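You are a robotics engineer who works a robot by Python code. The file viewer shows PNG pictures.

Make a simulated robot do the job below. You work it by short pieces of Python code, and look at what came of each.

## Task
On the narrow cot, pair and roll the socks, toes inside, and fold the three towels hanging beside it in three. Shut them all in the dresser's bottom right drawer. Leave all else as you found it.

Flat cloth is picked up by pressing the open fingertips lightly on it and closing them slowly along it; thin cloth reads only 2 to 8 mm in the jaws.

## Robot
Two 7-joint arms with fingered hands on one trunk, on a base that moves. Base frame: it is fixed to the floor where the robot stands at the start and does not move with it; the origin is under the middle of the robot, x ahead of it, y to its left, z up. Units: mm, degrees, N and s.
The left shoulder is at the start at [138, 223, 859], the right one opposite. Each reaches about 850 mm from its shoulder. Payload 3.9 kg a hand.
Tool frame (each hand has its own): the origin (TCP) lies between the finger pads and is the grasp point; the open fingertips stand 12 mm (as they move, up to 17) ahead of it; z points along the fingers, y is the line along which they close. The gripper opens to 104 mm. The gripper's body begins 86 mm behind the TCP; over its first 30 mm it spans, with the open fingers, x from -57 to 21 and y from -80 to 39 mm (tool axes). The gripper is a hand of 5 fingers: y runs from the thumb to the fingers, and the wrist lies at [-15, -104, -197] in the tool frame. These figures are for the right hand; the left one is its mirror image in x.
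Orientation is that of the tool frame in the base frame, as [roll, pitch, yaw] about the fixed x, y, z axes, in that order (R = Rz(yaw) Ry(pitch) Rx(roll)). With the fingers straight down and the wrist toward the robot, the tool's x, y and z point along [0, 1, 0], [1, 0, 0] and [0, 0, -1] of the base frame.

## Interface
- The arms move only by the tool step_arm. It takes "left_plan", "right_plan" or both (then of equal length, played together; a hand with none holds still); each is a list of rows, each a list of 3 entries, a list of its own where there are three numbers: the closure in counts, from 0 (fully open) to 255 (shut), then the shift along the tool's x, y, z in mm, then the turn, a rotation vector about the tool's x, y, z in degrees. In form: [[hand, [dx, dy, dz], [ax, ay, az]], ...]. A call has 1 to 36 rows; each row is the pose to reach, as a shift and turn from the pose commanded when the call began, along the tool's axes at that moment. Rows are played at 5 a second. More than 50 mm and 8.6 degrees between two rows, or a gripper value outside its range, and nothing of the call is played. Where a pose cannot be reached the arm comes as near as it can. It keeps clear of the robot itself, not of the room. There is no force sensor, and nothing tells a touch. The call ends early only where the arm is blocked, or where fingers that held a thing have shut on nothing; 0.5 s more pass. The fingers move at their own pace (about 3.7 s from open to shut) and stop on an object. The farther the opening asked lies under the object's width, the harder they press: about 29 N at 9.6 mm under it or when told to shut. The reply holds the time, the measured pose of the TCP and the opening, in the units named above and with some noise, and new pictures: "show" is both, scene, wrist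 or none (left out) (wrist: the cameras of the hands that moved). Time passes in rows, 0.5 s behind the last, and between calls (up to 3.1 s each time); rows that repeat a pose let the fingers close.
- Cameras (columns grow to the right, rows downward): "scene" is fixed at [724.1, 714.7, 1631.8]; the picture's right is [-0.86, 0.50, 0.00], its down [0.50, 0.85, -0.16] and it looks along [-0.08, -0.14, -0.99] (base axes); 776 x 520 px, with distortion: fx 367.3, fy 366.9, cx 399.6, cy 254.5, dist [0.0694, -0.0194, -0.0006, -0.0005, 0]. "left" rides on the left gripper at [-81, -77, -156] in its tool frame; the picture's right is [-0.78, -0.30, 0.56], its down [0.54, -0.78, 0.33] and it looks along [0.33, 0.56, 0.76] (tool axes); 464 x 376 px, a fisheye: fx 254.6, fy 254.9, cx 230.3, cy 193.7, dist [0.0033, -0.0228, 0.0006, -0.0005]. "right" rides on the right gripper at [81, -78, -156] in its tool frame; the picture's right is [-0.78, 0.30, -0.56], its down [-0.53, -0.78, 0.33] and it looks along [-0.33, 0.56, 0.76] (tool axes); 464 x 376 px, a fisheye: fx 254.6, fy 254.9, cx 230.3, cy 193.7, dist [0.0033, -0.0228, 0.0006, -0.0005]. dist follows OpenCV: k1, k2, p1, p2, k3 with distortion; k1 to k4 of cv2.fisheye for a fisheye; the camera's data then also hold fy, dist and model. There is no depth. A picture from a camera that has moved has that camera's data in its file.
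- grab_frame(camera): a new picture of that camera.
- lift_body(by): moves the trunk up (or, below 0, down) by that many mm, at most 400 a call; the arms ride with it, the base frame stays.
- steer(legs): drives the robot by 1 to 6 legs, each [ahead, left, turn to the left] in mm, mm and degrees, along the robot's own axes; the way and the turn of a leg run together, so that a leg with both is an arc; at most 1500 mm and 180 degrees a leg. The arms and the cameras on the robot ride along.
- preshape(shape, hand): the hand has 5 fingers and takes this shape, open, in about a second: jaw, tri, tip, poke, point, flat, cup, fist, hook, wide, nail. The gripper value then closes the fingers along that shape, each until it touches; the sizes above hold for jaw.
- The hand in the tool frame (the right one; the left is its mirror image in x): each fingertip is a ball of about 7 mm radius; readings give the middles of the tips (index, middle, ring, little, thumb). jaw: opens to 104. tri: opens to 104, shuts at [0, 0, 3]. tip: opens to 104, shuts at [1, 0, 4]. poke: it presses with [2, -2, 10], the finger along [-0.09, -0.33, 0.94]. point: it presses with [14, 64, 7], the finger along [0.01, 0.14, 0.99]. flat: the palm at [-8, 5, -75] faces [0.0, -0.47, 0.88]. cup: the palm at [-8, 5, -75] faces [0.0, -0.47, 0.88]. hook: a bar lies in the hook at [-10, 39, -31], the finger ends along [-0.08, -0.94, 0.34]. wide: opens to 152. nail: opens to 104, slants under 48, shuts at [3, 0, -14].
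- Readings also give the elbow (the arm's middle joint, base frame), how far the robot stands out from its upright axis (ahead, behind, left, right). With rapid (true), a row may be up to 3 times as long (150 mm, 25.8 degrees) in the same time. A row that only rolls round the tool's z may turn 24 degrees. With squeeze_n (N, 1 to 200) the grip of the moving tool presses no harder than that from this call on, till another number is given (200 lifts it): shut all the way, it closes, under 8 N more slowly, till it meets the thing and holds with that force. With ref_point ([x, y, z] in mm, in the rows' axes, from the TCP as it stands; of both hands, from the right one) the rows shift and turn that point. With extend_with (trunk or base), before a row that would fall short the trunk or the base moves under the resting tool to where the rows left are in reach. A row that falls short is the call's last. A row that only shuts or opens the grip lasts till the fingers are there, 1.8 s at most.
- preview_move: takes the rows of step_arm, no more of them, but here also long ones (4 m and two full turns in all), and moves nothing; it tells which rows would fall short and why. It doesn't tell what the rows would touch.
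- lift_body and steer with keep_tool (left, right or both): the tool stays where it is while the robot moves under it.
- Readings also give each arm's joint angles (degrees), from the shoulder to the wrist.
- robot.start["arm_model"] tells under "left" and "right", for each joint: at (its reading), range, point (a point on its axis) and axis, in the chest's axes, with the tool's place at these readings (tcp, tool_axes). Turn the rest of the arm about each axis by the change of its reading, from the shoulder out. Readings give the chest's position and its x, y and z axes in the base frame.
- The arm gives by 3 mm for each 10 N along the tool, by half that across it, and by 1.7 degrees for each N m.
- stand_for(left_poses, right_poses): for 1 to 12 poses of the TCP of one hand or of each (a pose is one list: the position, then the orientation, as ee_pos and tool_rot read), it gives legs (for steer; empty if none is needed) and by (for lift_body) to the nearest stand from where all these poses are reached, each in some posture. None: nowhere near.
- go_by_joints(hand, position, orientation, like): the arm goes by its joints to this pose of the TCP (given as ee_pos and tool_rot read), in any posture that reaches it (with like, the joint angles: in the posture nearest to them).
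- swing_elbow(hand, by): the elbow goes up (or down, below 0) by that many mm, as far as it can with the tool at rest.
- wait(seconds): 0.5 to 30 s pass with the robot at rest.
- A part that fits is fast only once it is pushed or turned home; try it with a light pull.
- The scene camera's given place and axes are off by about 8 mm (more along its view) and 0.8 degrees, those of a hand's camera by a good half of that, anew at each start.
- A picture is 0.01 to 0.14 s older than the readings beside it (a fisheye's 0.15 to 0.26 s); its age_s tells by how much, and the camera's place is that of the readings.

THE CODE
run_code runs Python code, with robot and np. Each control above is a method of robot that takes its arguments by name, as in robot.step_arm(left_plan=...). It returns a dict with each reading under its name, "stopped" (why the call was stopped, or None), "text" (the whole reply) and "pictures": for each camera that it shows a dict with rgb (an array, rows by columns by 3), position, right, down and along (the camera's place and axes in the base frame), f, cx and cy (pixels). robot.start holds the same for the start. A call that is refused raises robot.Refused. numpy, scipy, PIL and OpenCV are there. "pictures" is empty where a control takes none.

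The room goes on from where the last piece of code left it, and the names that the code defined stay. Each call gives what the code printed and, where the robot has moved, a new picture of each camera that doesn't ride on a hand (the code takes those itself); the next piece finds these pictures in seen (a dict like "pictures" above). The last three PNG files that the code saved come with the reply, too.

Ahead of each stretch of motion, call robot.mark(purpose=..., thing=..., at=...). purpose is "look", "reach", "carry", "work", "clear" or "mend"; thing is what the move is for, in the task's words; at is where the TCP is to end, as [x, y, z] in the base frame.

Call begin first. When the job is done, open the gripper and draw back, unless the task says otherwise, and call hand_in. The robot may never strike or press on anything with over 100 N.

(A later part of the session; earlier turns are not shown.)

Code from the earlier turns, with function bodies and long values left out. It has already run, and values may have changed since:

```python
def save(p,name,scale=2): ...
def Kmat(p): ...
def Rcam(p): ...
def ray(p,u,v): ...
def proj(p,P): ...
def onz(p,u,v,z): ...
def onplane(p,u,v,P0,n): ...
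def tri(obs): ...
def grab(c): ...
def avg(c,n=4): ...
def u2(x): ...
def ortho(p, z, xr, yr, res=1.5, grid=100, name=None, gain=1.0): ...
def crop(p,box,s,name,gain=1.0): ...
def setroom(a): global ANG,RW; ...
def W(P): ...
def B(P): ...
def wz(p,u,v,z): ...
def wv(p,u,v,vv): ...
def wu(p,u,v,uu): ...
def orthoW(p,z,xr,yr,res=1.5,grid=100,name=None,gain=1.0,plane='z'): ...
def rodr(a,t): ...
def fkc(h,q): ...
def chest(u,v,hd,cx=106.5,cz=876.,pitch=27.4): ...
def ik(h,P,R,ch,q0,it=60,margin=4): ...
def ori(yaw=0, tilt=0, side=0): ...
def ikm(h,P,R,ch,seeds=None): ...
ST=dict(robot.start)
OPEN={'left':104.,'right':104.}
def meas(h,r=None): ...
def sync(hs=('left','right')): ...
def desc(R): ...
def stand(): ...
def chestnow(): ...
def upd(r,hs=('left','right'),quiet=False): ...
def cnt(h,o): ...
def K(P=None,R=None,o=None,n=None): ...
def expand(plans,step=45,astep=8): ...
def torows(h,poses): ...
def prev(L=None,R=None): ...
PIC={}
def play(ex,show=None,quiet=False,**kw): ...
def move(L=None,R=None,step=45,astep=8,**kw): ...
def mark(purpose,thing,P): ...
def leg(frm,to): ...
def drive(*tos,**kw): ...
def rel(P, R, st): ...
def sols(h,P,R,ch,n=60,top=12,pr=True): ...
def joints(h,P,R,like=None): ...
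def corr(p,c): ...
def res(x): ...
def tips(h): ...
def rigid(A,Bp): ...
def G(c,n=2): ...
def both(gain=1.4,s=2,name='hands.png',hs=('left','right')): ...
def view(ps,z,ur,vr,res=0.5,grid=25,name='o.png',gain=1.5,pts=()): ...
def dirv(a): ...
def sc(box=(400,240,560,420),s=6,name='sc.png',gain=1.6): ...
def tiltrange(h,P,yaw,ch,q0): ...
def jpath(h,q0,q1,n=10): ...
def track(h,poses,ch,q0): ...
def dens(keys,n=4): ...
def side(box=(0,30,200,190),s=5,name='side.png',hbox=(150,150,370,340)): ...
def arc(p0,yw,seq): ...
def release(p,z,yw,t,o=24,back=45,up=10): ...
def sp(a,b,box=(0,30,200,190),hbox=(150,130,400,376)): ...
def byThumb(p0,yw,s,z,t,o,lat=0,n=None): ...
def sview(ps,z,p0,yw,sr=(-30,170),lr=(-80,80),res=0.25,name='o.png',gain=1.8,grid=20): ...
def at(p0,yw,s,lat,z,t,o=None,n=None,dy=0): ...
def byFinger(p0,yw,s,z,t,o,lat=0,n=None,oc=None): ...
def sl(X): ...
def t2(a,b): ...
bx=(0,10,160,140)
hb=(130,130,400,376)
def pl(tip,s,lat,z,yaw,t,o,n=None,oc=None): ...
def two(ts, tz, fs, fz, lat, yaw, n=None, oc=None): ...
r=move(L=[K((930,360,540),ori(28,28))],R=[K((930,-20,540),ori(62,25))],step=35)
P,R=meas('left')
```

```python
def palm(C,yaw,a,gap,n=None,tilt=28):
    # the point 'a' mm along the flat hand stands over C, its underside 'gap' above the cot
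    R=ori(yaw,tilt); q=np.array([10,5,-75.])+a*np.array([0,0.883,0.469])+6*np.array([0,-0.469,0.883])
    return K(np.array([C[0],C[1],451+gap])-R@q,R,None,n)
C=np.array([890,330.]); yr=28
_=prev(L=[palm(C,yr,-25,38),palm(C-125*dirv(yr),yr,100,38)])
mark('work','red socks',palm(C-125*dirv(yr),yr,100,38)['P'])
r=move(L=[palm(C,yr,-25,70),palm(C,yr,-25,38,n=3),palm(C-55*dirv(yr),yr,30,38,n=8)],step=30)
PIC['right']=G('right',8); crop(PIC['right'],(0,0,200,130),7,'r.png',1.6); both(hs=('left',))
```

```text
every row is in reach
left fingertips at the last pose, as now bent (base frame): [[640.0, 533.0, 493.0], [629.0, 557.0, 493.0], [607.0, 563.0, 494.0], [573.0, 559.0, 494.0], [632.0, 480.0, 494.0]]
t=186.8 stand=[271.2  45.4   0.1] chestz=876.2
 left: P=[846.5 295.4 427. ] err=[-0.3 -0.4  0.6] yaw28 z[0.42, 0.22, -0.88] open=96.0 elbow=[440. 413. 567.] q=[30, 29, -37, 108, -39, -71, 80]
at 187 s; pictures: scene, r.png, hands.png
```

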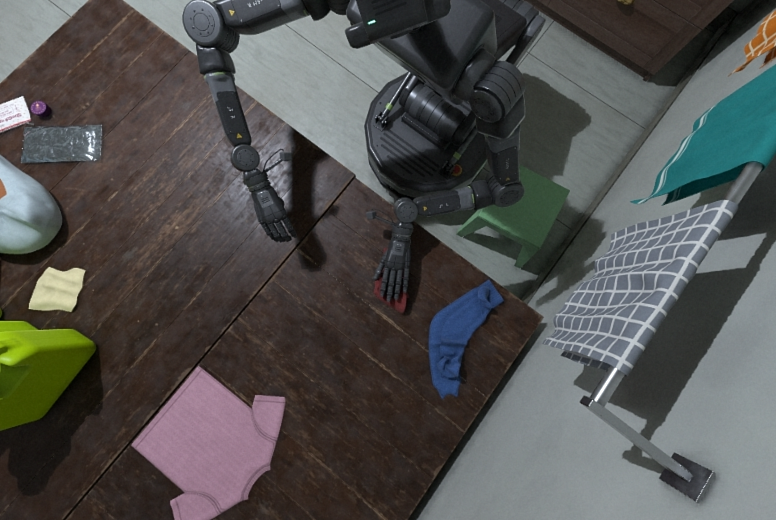

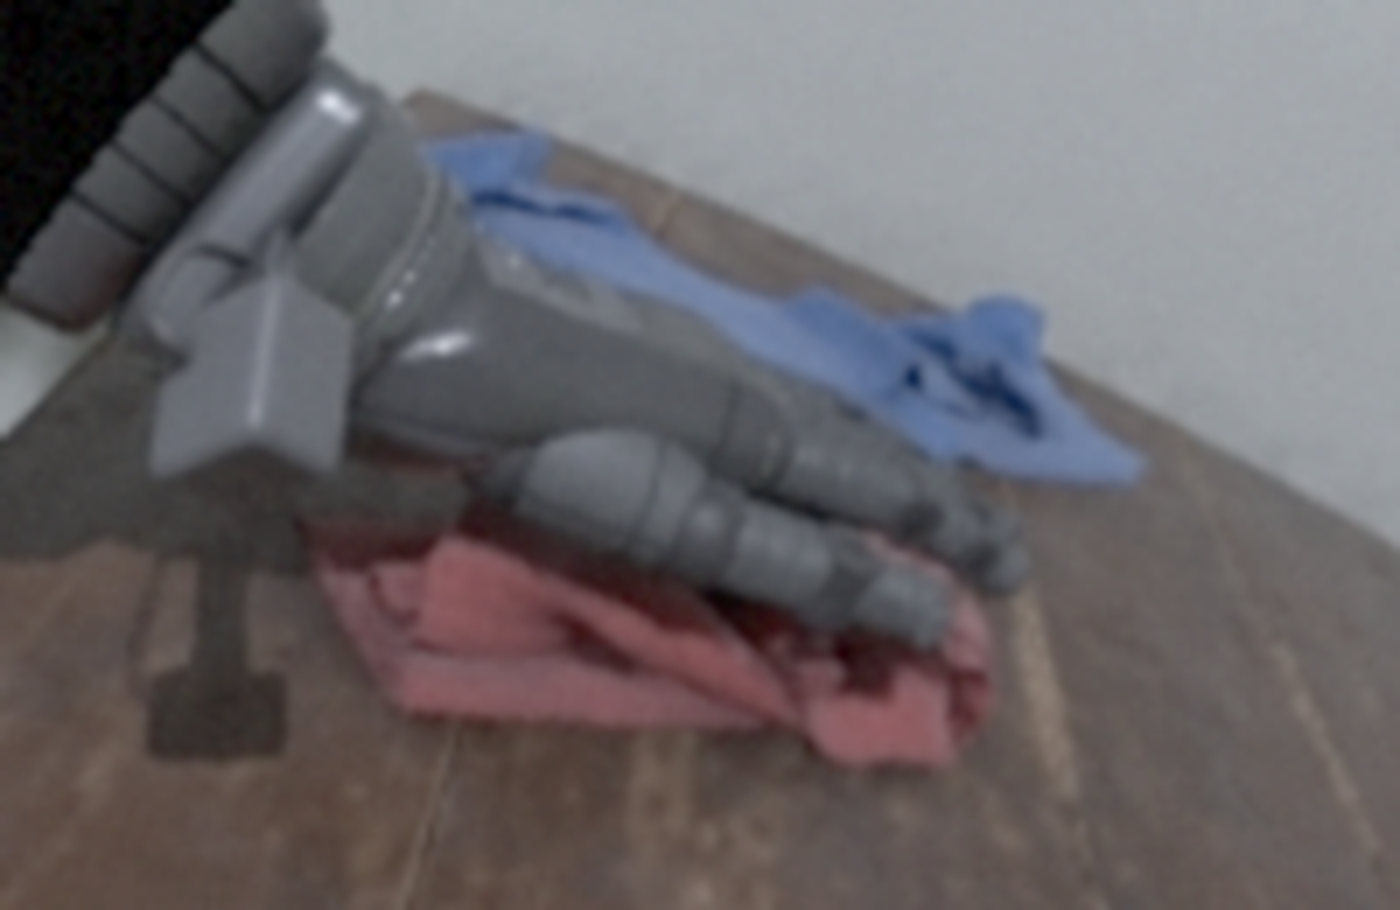

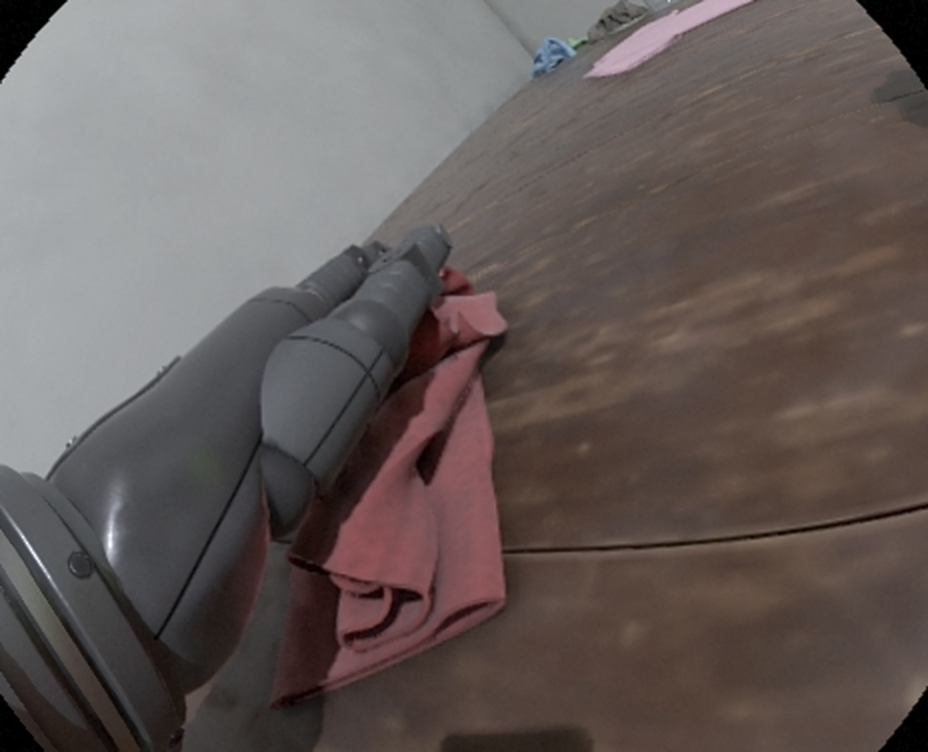

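```python
r=move(L=[palm(C-50*dirv(yr),yr,30,66),palm(C,yr,-15,66),palm(C,yr,-15,24,n=3),palm(C-45*dirv(yr),yr,30,24,n=7)],step=35)
PIC['right']=G('right',8); crop(PIC['right'],(0,0,200,130),7,'r.png',1.6); both(hs=('left',))
```

```text
t=190.1 stand=[271.2  45.4   0.1] chestz=875.9
 left: P=[855.  299.5 413.1] err=[-0.7 -0.9  0.7] yaw28 z[0.41, 0.22, -0.88] open=96.0 elbow=[442. 410. 565.] q=[30, 28, -37, 104, -39, -68, 81]
at 190 s; pictures: scene, r.png, hands.png
```

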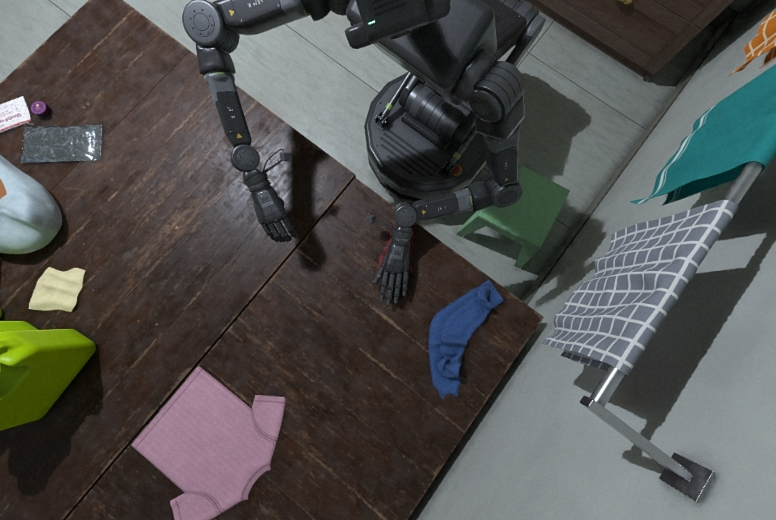

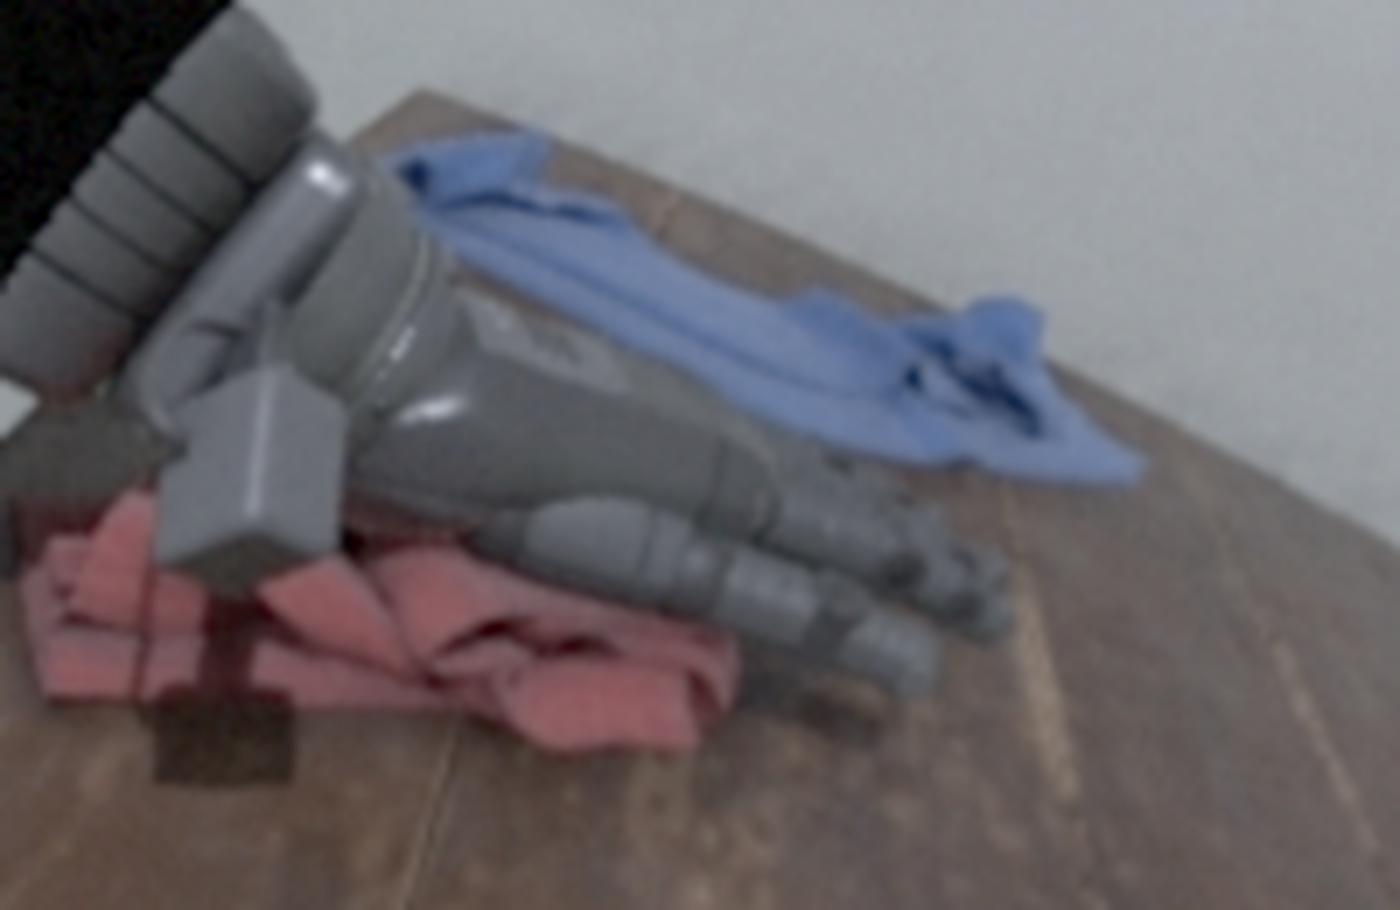

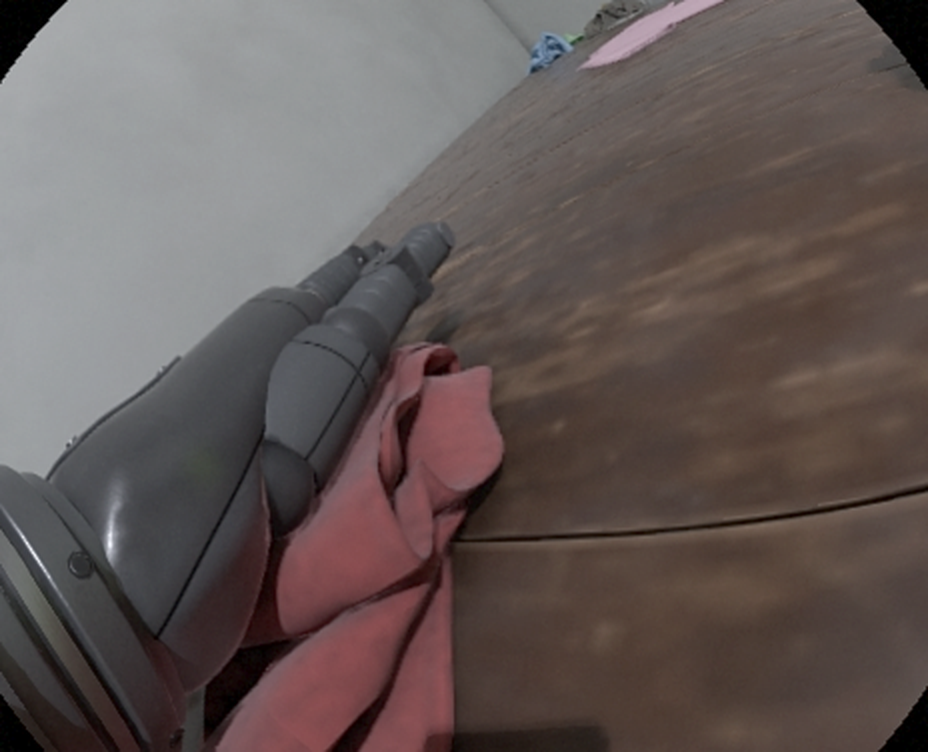

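```python
mark('mend','red socks',(740,240,560))
r=move(L=[palm(C-45*dirv(yr),yr,30,90),K((760,250,560),ori(25,8))],step=35)
r=robot.preshape(shape='jaw',hand='left'); upd(r,['left']); OPEN['left']=104.
both()
view([PIC['left'],PIC['right']],460,(640,920),(150,420),0.35,25,gain=1.7)
```

```text
t=191.9 stand=[271.2  45.4   0.1] chestz=875.9
 left: P=[758.7 249.8 559.5] err=[-1.3 -0.2 -0.5] yaw25 z[0.13, 0.06, -0.99] open=96.0 elbow=[477. 402. 568.] q=[37, 26, -31, 140, -12, -110, 55]
t=192.8 stand=[271.2  45.4   0.1] chestz=876.0
 left: P=[759.2 249.5 560.4] err=[-0.8 -0.5  0.4] yaw25 z[0.13, 0.06, -0.99] open=96.4 elbow=[478. 402. 568.] q=[37, 26, -31, 140, -12, -110, 55]
at 195 s; pictures: scene, hands.png, o.png
```

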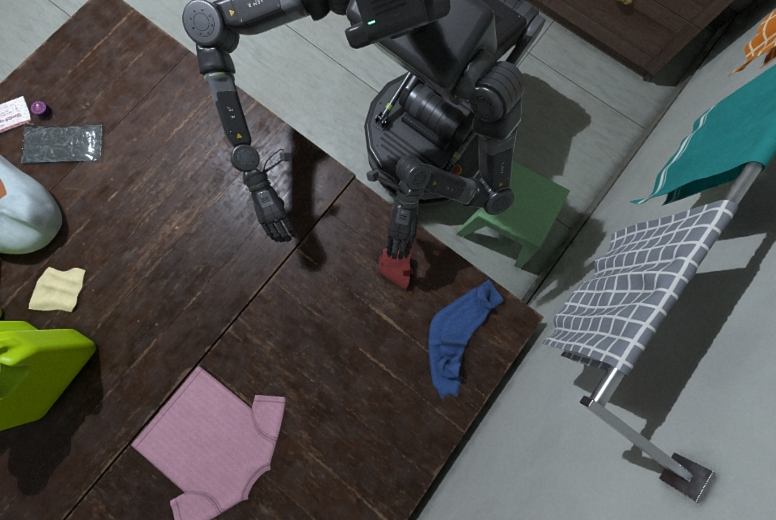

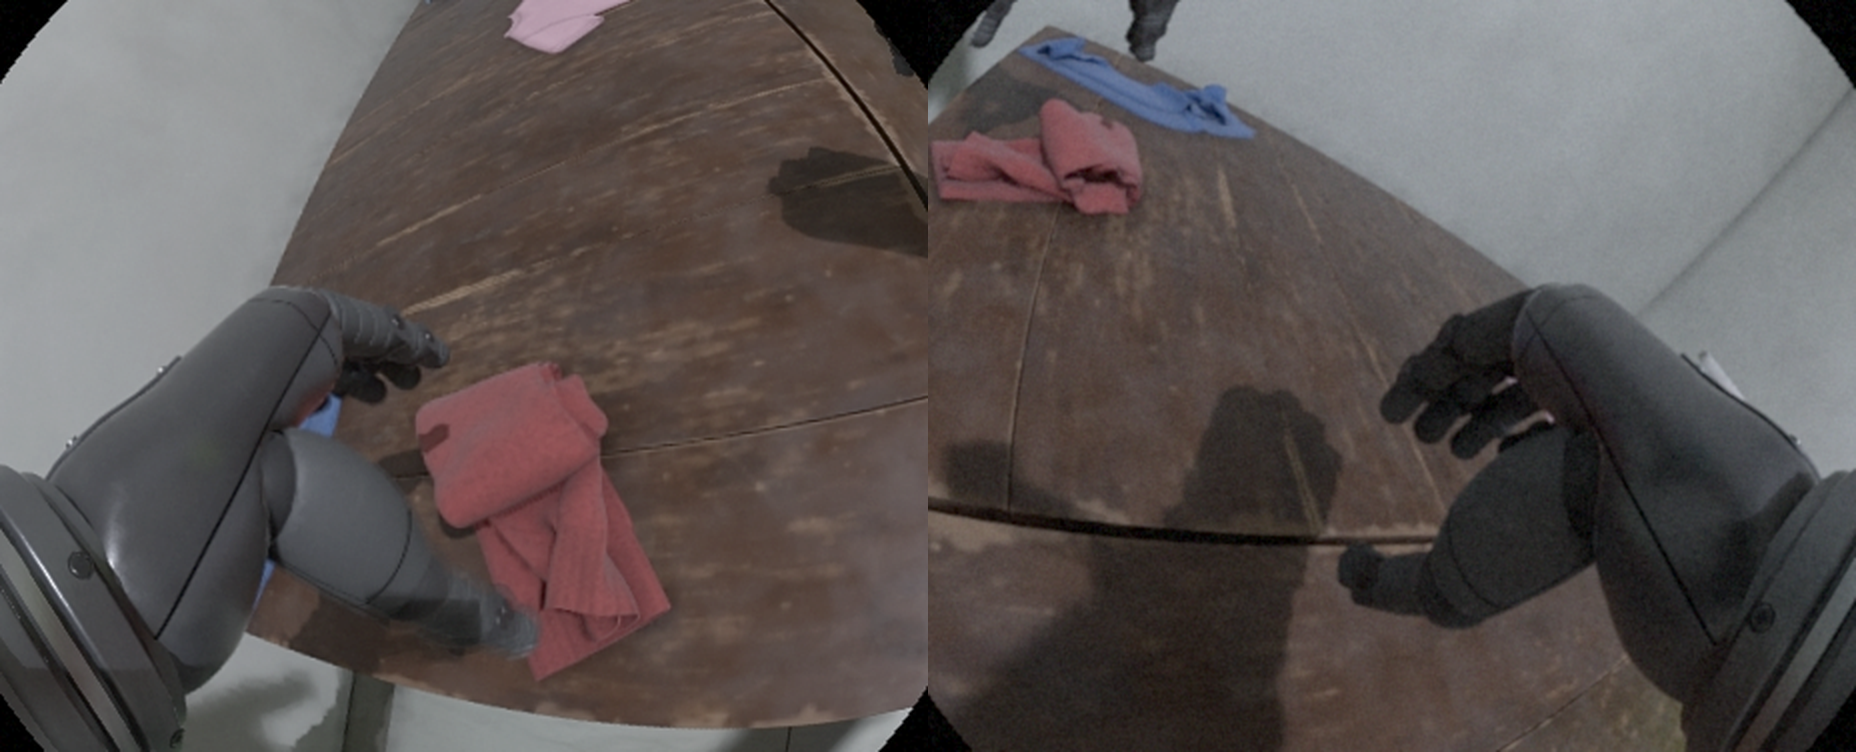

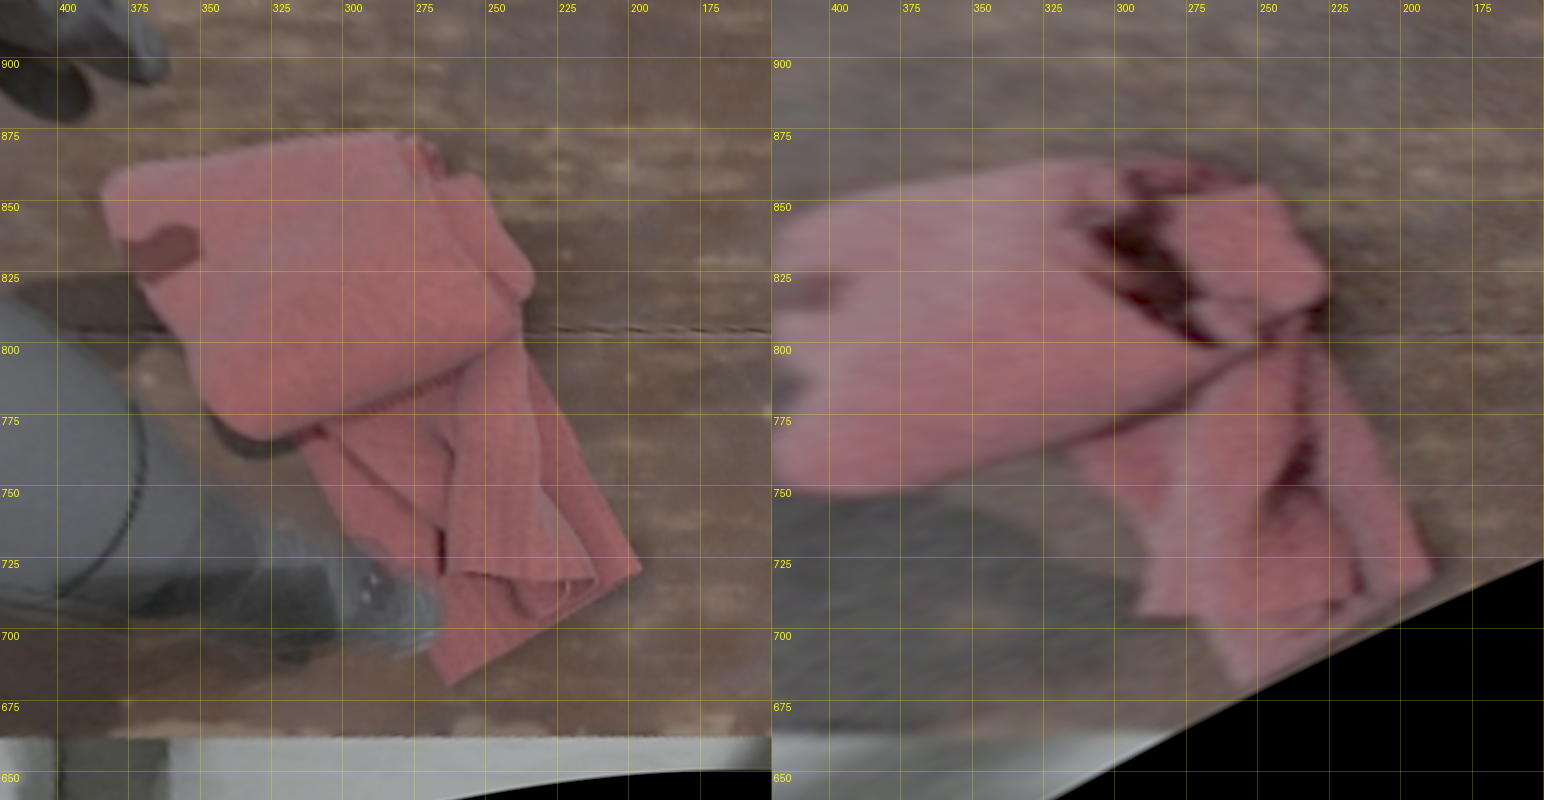

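```python
g=np.array([729,253.])
mark('mend','red socks',(*g,461))
r=move(L=[K((*g,500),ori(8,3),48,n=8),K((*g,460),ori(8,5),n=3),K(n=1),K((*g,459.5),ori(8,6),o=0,n=10),K(n=2)],step=20,squeeze_n=25)
print(ST['left_fingertips']); side(box=(0,20,160,150),hbox=hb)
```

```text
t=201.1 stand=[271.2  45.4   0.1] chestz=876.9
 left: P=[730.  251.9 464.3] err=[ 1.  -1.1  4.8] yaw8 z[0.12, 0.01, -0.99] open=5.4 elbow=[387. 459. 595.] q=[19, 38, -29, 134, -7, -77, 54]
[[-2.5, 11.5, 4.5], [11.5, 5.3, 1.4], [26.3, 3.5, -0.3], [43.2, 6.7, -12.0], [1.1, -1.4, -1.5]]
at 201 s; pictures: scene, side.png
```

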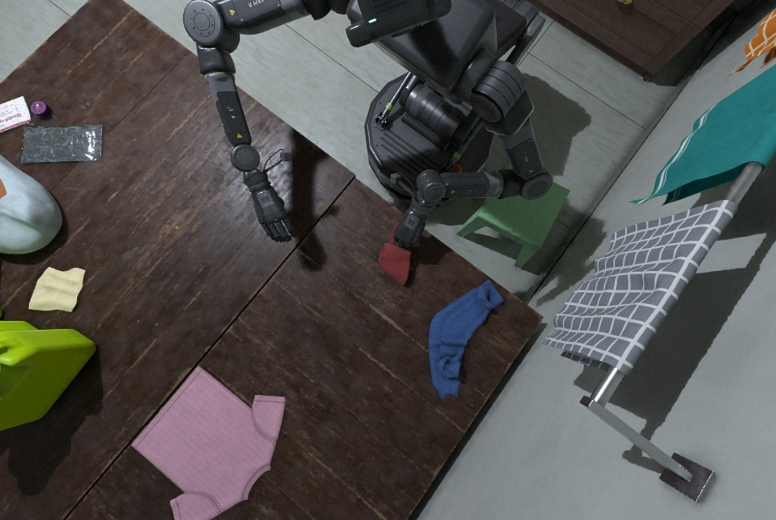

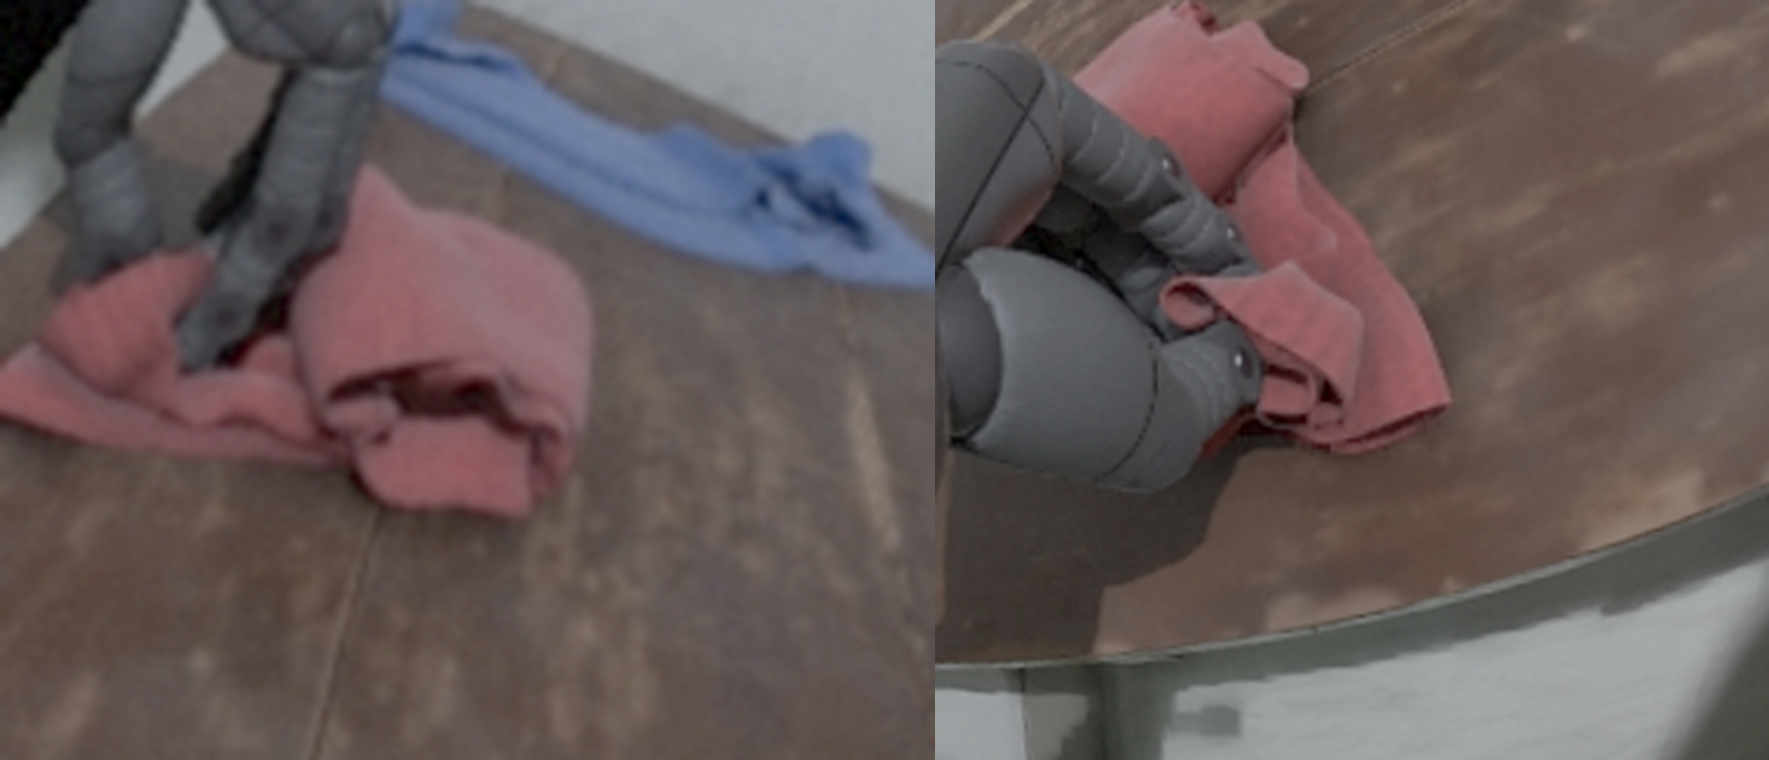

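```python
r=move(L=[K((733,254,490),ori(8,8)),K((750,260,530),ori(5,15))],step=15)
side(box=(0,0,160,130),hbox=hb)
```

```text
t=203.2 stand=[271.2  45.4   0.1] chestz=876.8
 left: P=[749.7 259.9 530.5] err=[-0.3 -0.1  0.5] yaw5 z[0.26, 0.03, -0.97] open=0.8 elbow=[399. 474. 606.] q=[21, 41, -26, 142, -6, -78, 51]
at 205 s; pictures: scene, side.png
```

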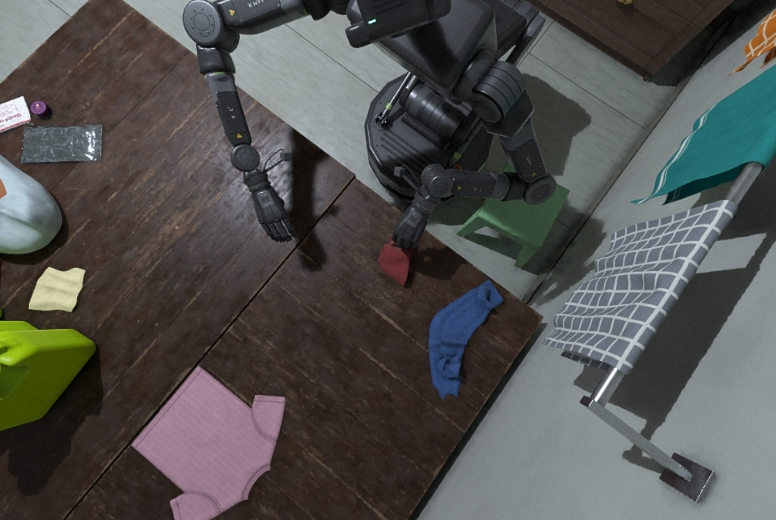

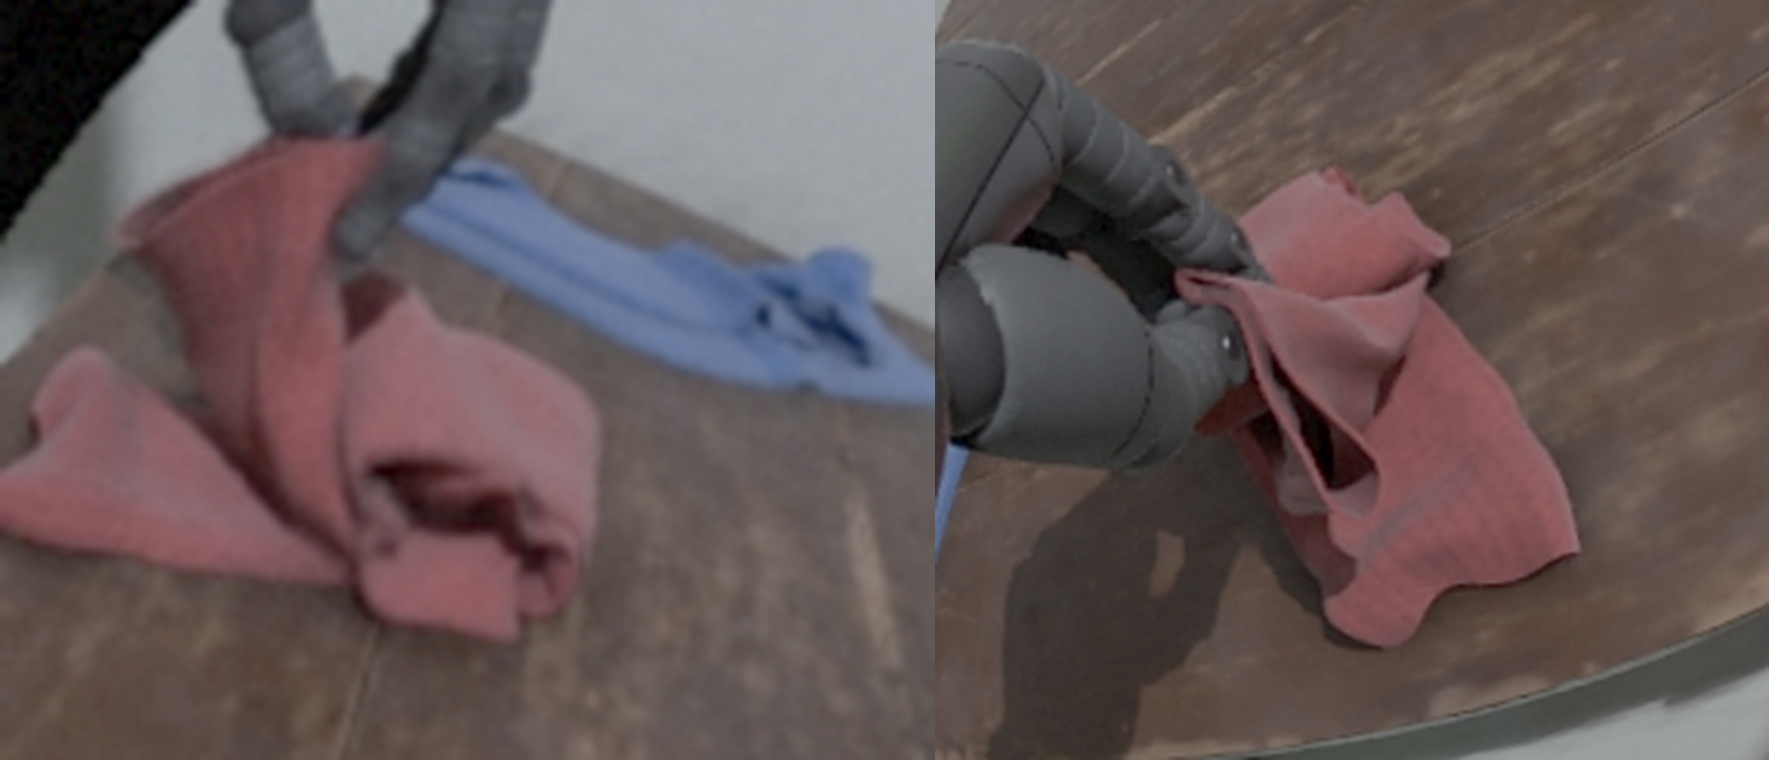

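```python
Lk=[K((830,295,560),ori(5,20)),K((850,305,570)),K((850,305,570))]
Rk=[K((800,100,540),ori(62,8),36),K((716,216,500),ori(62,-2),36),K((716,216,463),n=3)]
Lp=[K((915,335,640),ori(0,28)),K((1000,310,740),ori(-10,38)),K((1080,265,830),ori(-15,45)),K((1110,245,900),ori(-15,50))]
r=prev(L=Lk+Lp,R=Rk+[K()]*4)
mark('mend','red socks',(1110,245,900))
r=move(L=Lk,R=Rk,step=30)
r=move(L=Lp[:2],step=22)
both(); sc((300,200,460,360),6)
```

```text
every row is in reach
left fingertips at the last pose, as now bent (base frame): [[947.0, 637.0, 905.0], [938.0, 655.0, 902.0], [934.0, 671.0, 902.0], [924.0, 686.0, 911.0], [937.0, 644.0, 903.0]]
right fingertips at the last pose, as now bent (base frame): [[579.0, 501.0, 458.0], [596.0, 500.0, 458.0], [613.0, 499.0, 462.0], [628.0, 501.0, 474.0], [578.0, 437.0, 461.0]]
t=207.8 stand=[271.2  45.4   0.1] chestz=876.5
 left: P=[849.4 305.4 570.3] err=[-0.6  0.4  0.3] yaw5 z[0.34, 0.03, -0.94] open=0.0 elbow=[460. 489. 624.] q=[35, 44, -20, 130, 7, -71, 47]
 right: P=[715.2 217.4 464.1] err=[-0.8  1.4  1.1] yaw62 z[-0.01, -0.03, -1.0] open=37.5 elbow=[729. -99. 867.] q=[121, -12, -130, 97, 39, -33, 85]
t=211.5 stand=[271.2  45.4   0.1] chestz=876.5
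 left: P=[999.5 309.3 739.9] err=[-0.5 -0.7 -0.1] yaw-10 z[0.61, -0.11, -0.78] open=0.0 elbow=[571. 492. 684.] q=[65, 45, -22, 109, 31, -51, 27]
at 214 s; pictures: scene, hands.png, sc.png
```

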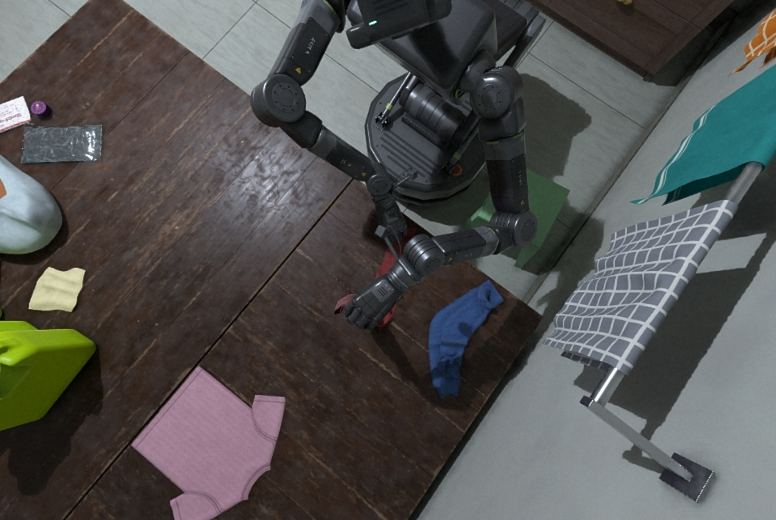

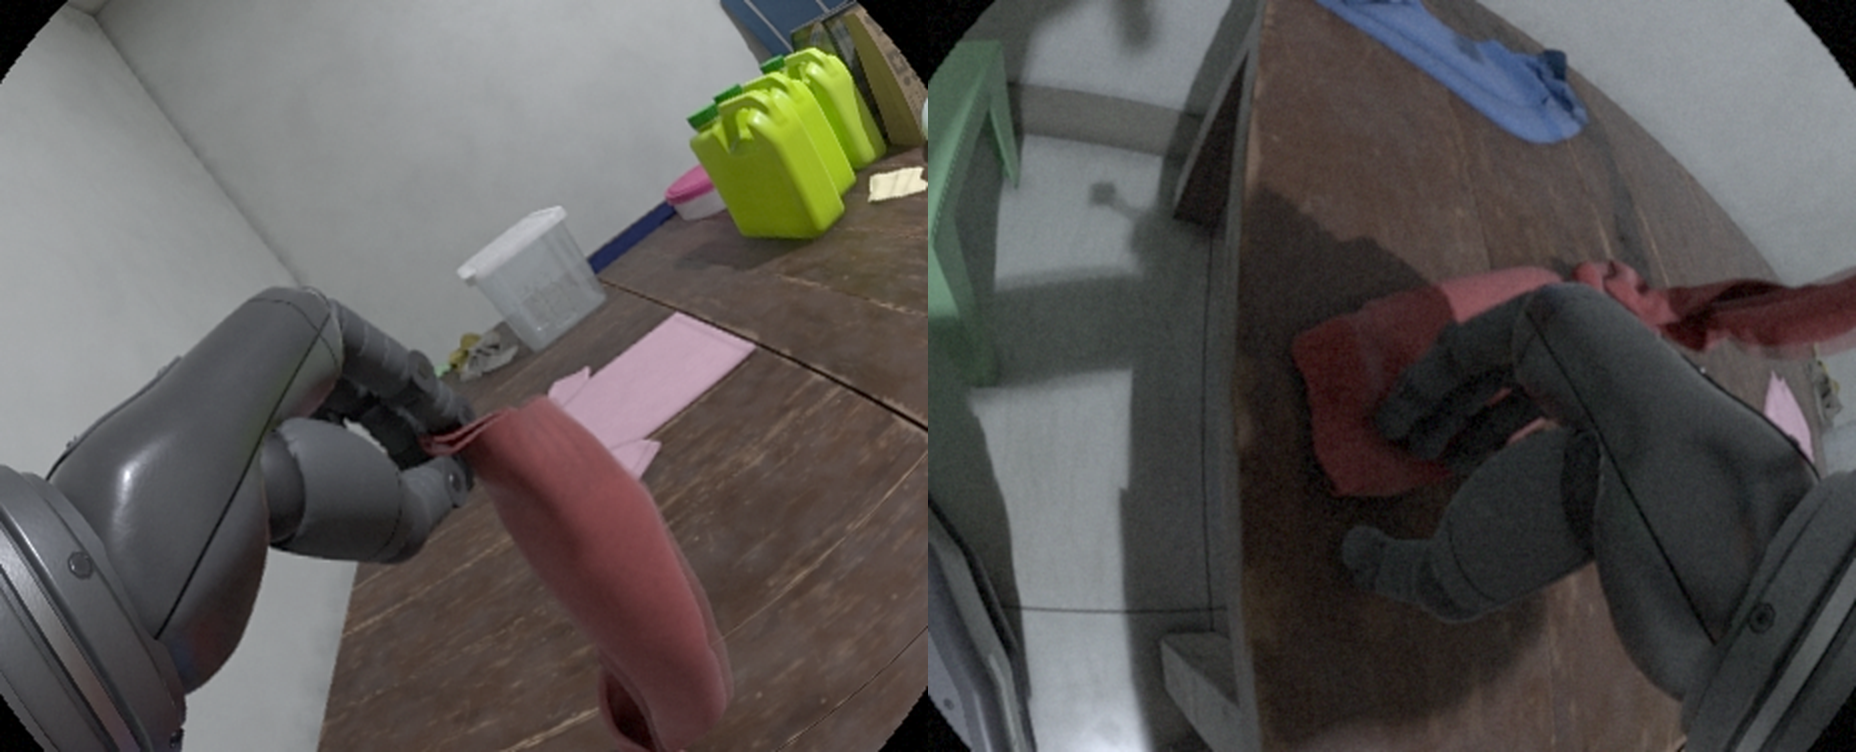

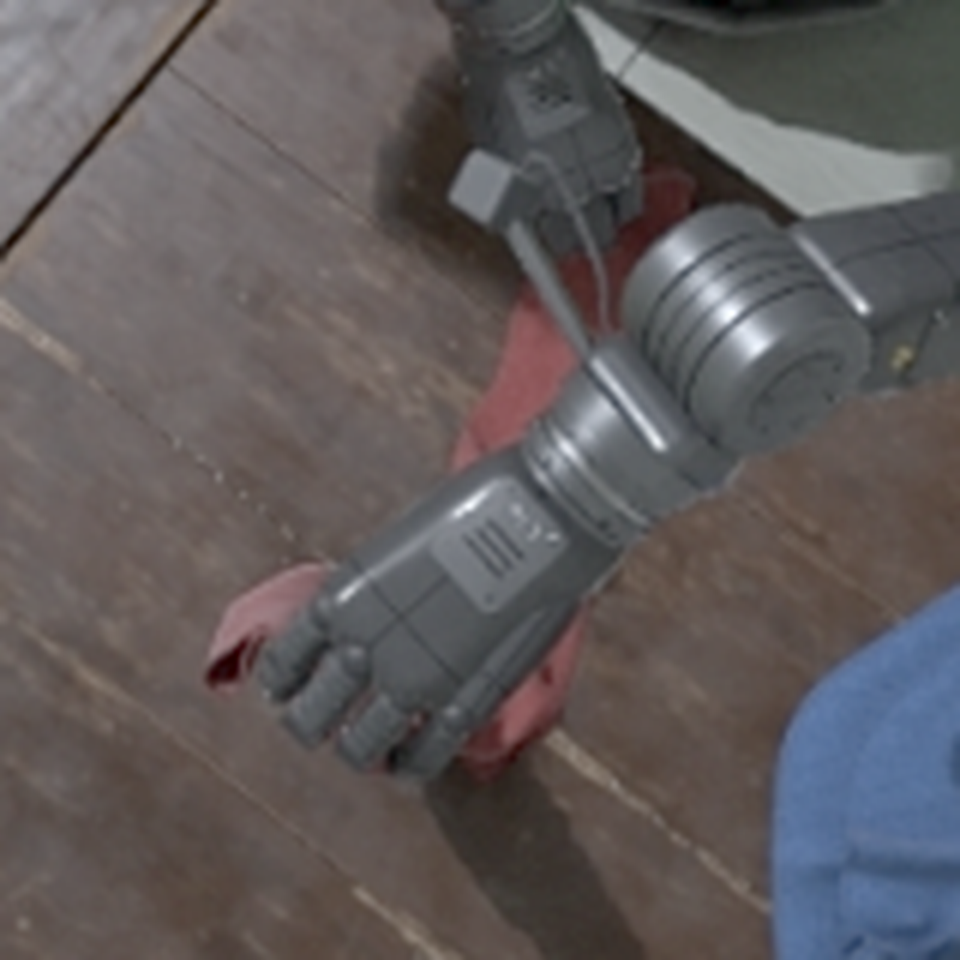

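```python
r=move(L=Lp[2:]+[K((1110,245,930),n=2),K(n=3)],step=20)
both(); sc((280,200,460,380),5)
```

```text
t=217.5 stand=[271.2  45.4   0.1] chestz=876.4
 left: P=[1109.2  244.6  930.4] err=[-0.8 -0.4  0.4] yaw-15 z[0.74, -0.2, -0.64] open=0.0 elbow=[694. 409. 779.] q=[98, 28, -29, 81, 37, -49, 13]
at 222 s; pictures: scene, hands.png, sc.png
```

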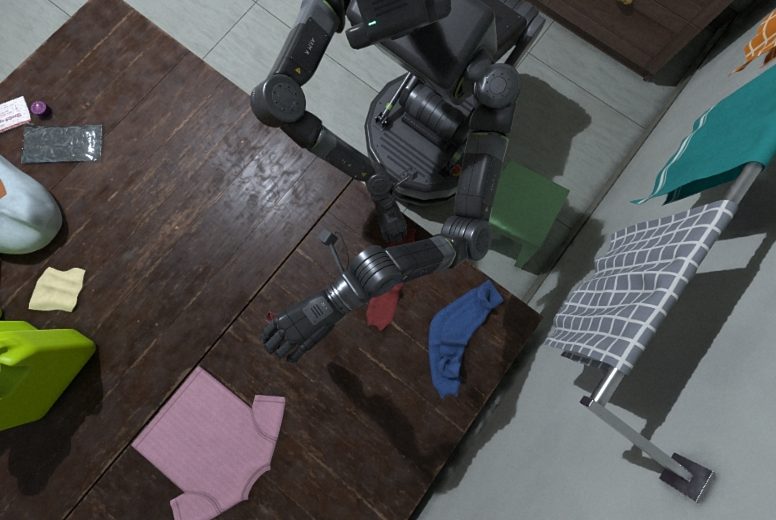

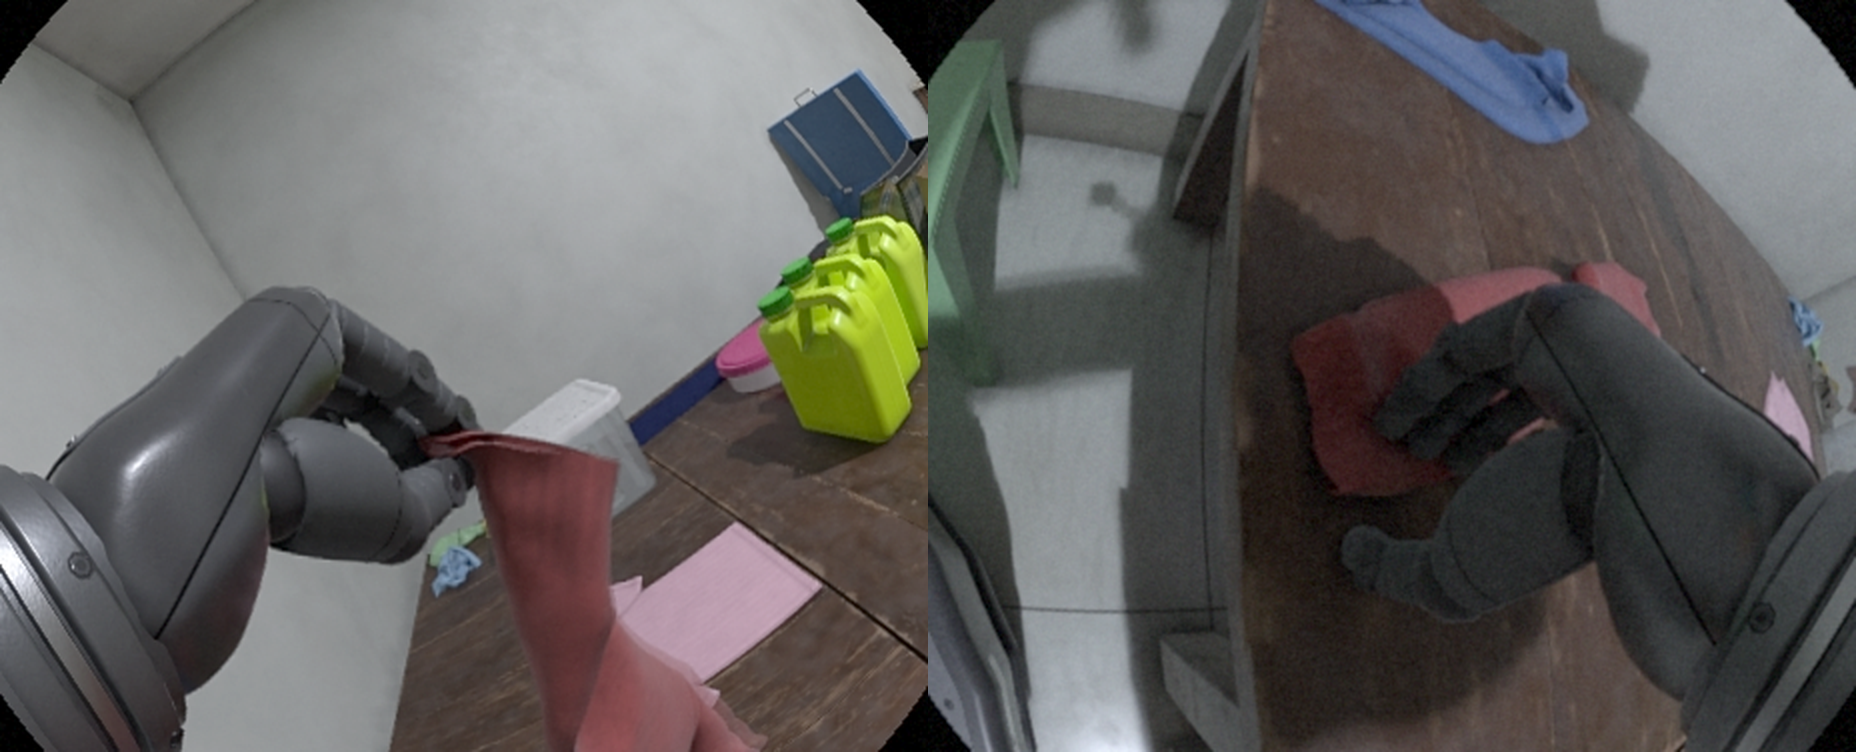

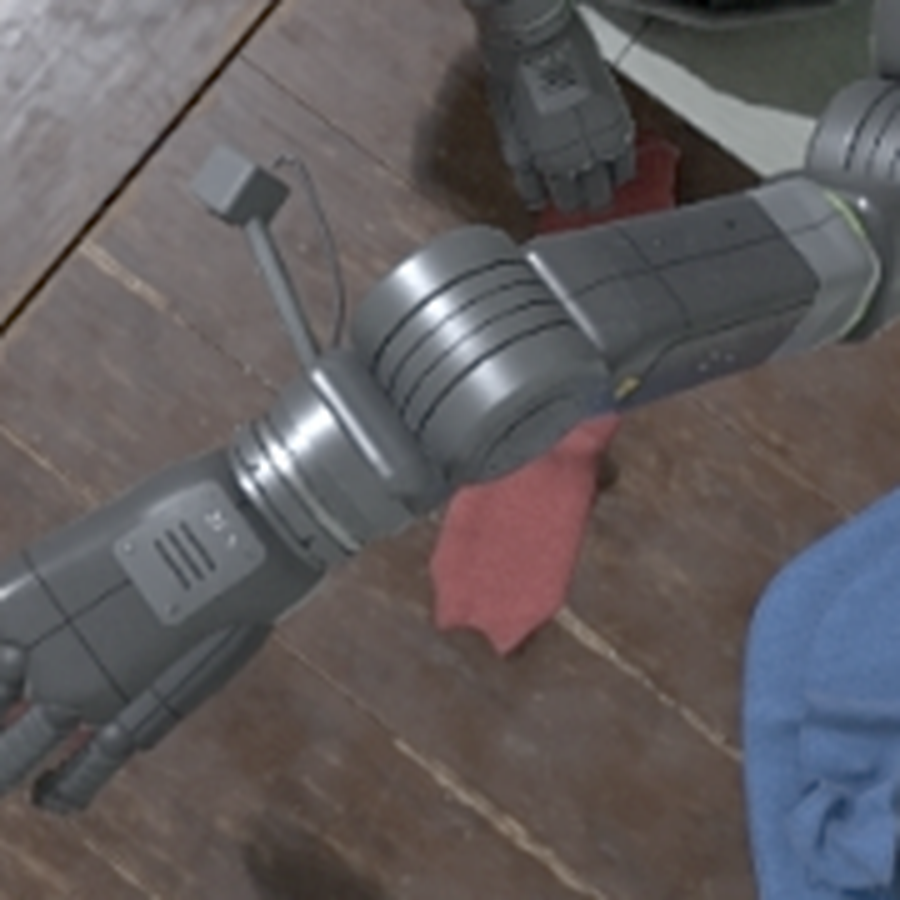

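```python
def lay_keys(cuff,c,yaw,t0,t1,L=400):
    cuff=np.array(cuff,float)
    return dens([((*(cuff+L*0.93*dirv(c)),451+L+20),yaw,t0),((*(cuff+L*0.5*dirv(c)),451+L*0.5),yaw,(t0+t1)/2),((*cuff,475),yaw,t1)],3)
qLn=ST['left_joint angles'];qRn=ST['right_joint angles']
def best(h,pa,ch,seeds):
    rs=[track(h,pa,ch,ik(h,*pa[0],ch,s,it=100)[0]) for s in seeds]; rs.sort(key=lambda r:(r[0]>2,-r[1])); return rs[0][:3],np.round(rs[0][3][0]).astype(int).tolist()
SL=[qLn,[100,30,-80,60,90,-80,-100],[100,30,-80,60,-90,80,80],[120,30,-90,60,40,-80,-130],[100,20,-60,60,130,-90,-90]]
for st in [(271,45,0),(376,45,0),(376,45,-20)]:
    ch=chest(*st)
    for cuff,c in [((720,260),0),((730,150),25),((760,90),45)]:
        print(st,cuff,c,'L',[ (t,)+best('left',lay_keys(cuff,c,c-180,t,-25),ch,SL) for t in (-70,-45)])
view([PIC['right']],458,(640,920),(150,420),0.35,25,gain=1.9)
```

```text
(271, 45, 0) (720, 260) 0 L [(-70, (0, 26, 513), [131, 27, -80, 62, 75, -83, -145]), (-45, (24, 7, 511), [137, 7, -88, 19, 91, -100, -165])]
(271, 45, 0) (730, 150) 25 L [(-70, (0, 23, 446), [135, 26, -88, 63, 71, -90, -120]), (-45, (12, 16, 434), [140, 9, -106, 19, 105, -99, -146])]
(271, 45, 0) (760, 90) 45 L [(-70, (0, 15, 428), [137, 29, -92, 67, 70, -99, -102]), (-45, (0, 10, 431), [140, 17, -95, 29, 93, -105, -124])]
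(376, 45, 0) (720, 260) 0 L [(-70, (0, 7, 537), [124, 39, -67, 93, 70, -96, -131]), (-45, (0, 7, 532), [139, 28, -86, 63, 97, -105, -144])]
(376, 45, 0) (730, 150) 25 L [(-70, (0, 14, 481), [135, 40, -82, 94, 72, -101, -106]), (-45, (0, 8, 483), [140, 32, -88, 67, 96, -107, -119])]
(376, 45, 0) (760, 90) 45 L [(-70, (0, 6, 474), [138, 42, -86, 96, 74, -109, -88]), (-45, (0, 5, 484), [142, 39, -89, 75, 97, -110, -99])]
(376, 45, -20) (720, 260) 0 L [(-70, (21, 2, 516), [115, 71, -53, 108, 73, -104, -132]), (-45, (17, 2, 515), [147, 62, -91, 83, 96, -111, -138])]
(376, 45, -20) (730, 150) 25 L [(-70, (12, 2, 480), [132, 72, -74, 109, 70, -110, -108]), (-45, (4, 2, 482), [157, 65, -103, 86, 97, -111, -116])]
(376, 45, -20) (760, 90) 45 L [(-70, (0, 3, 474), [166, 74, -113, 111, 77, -112, -89]), (-45, (3, 2, 482), [168, 70, -114, 91, 98, -113, -97])]
at 222 s; pictures: o.png
```

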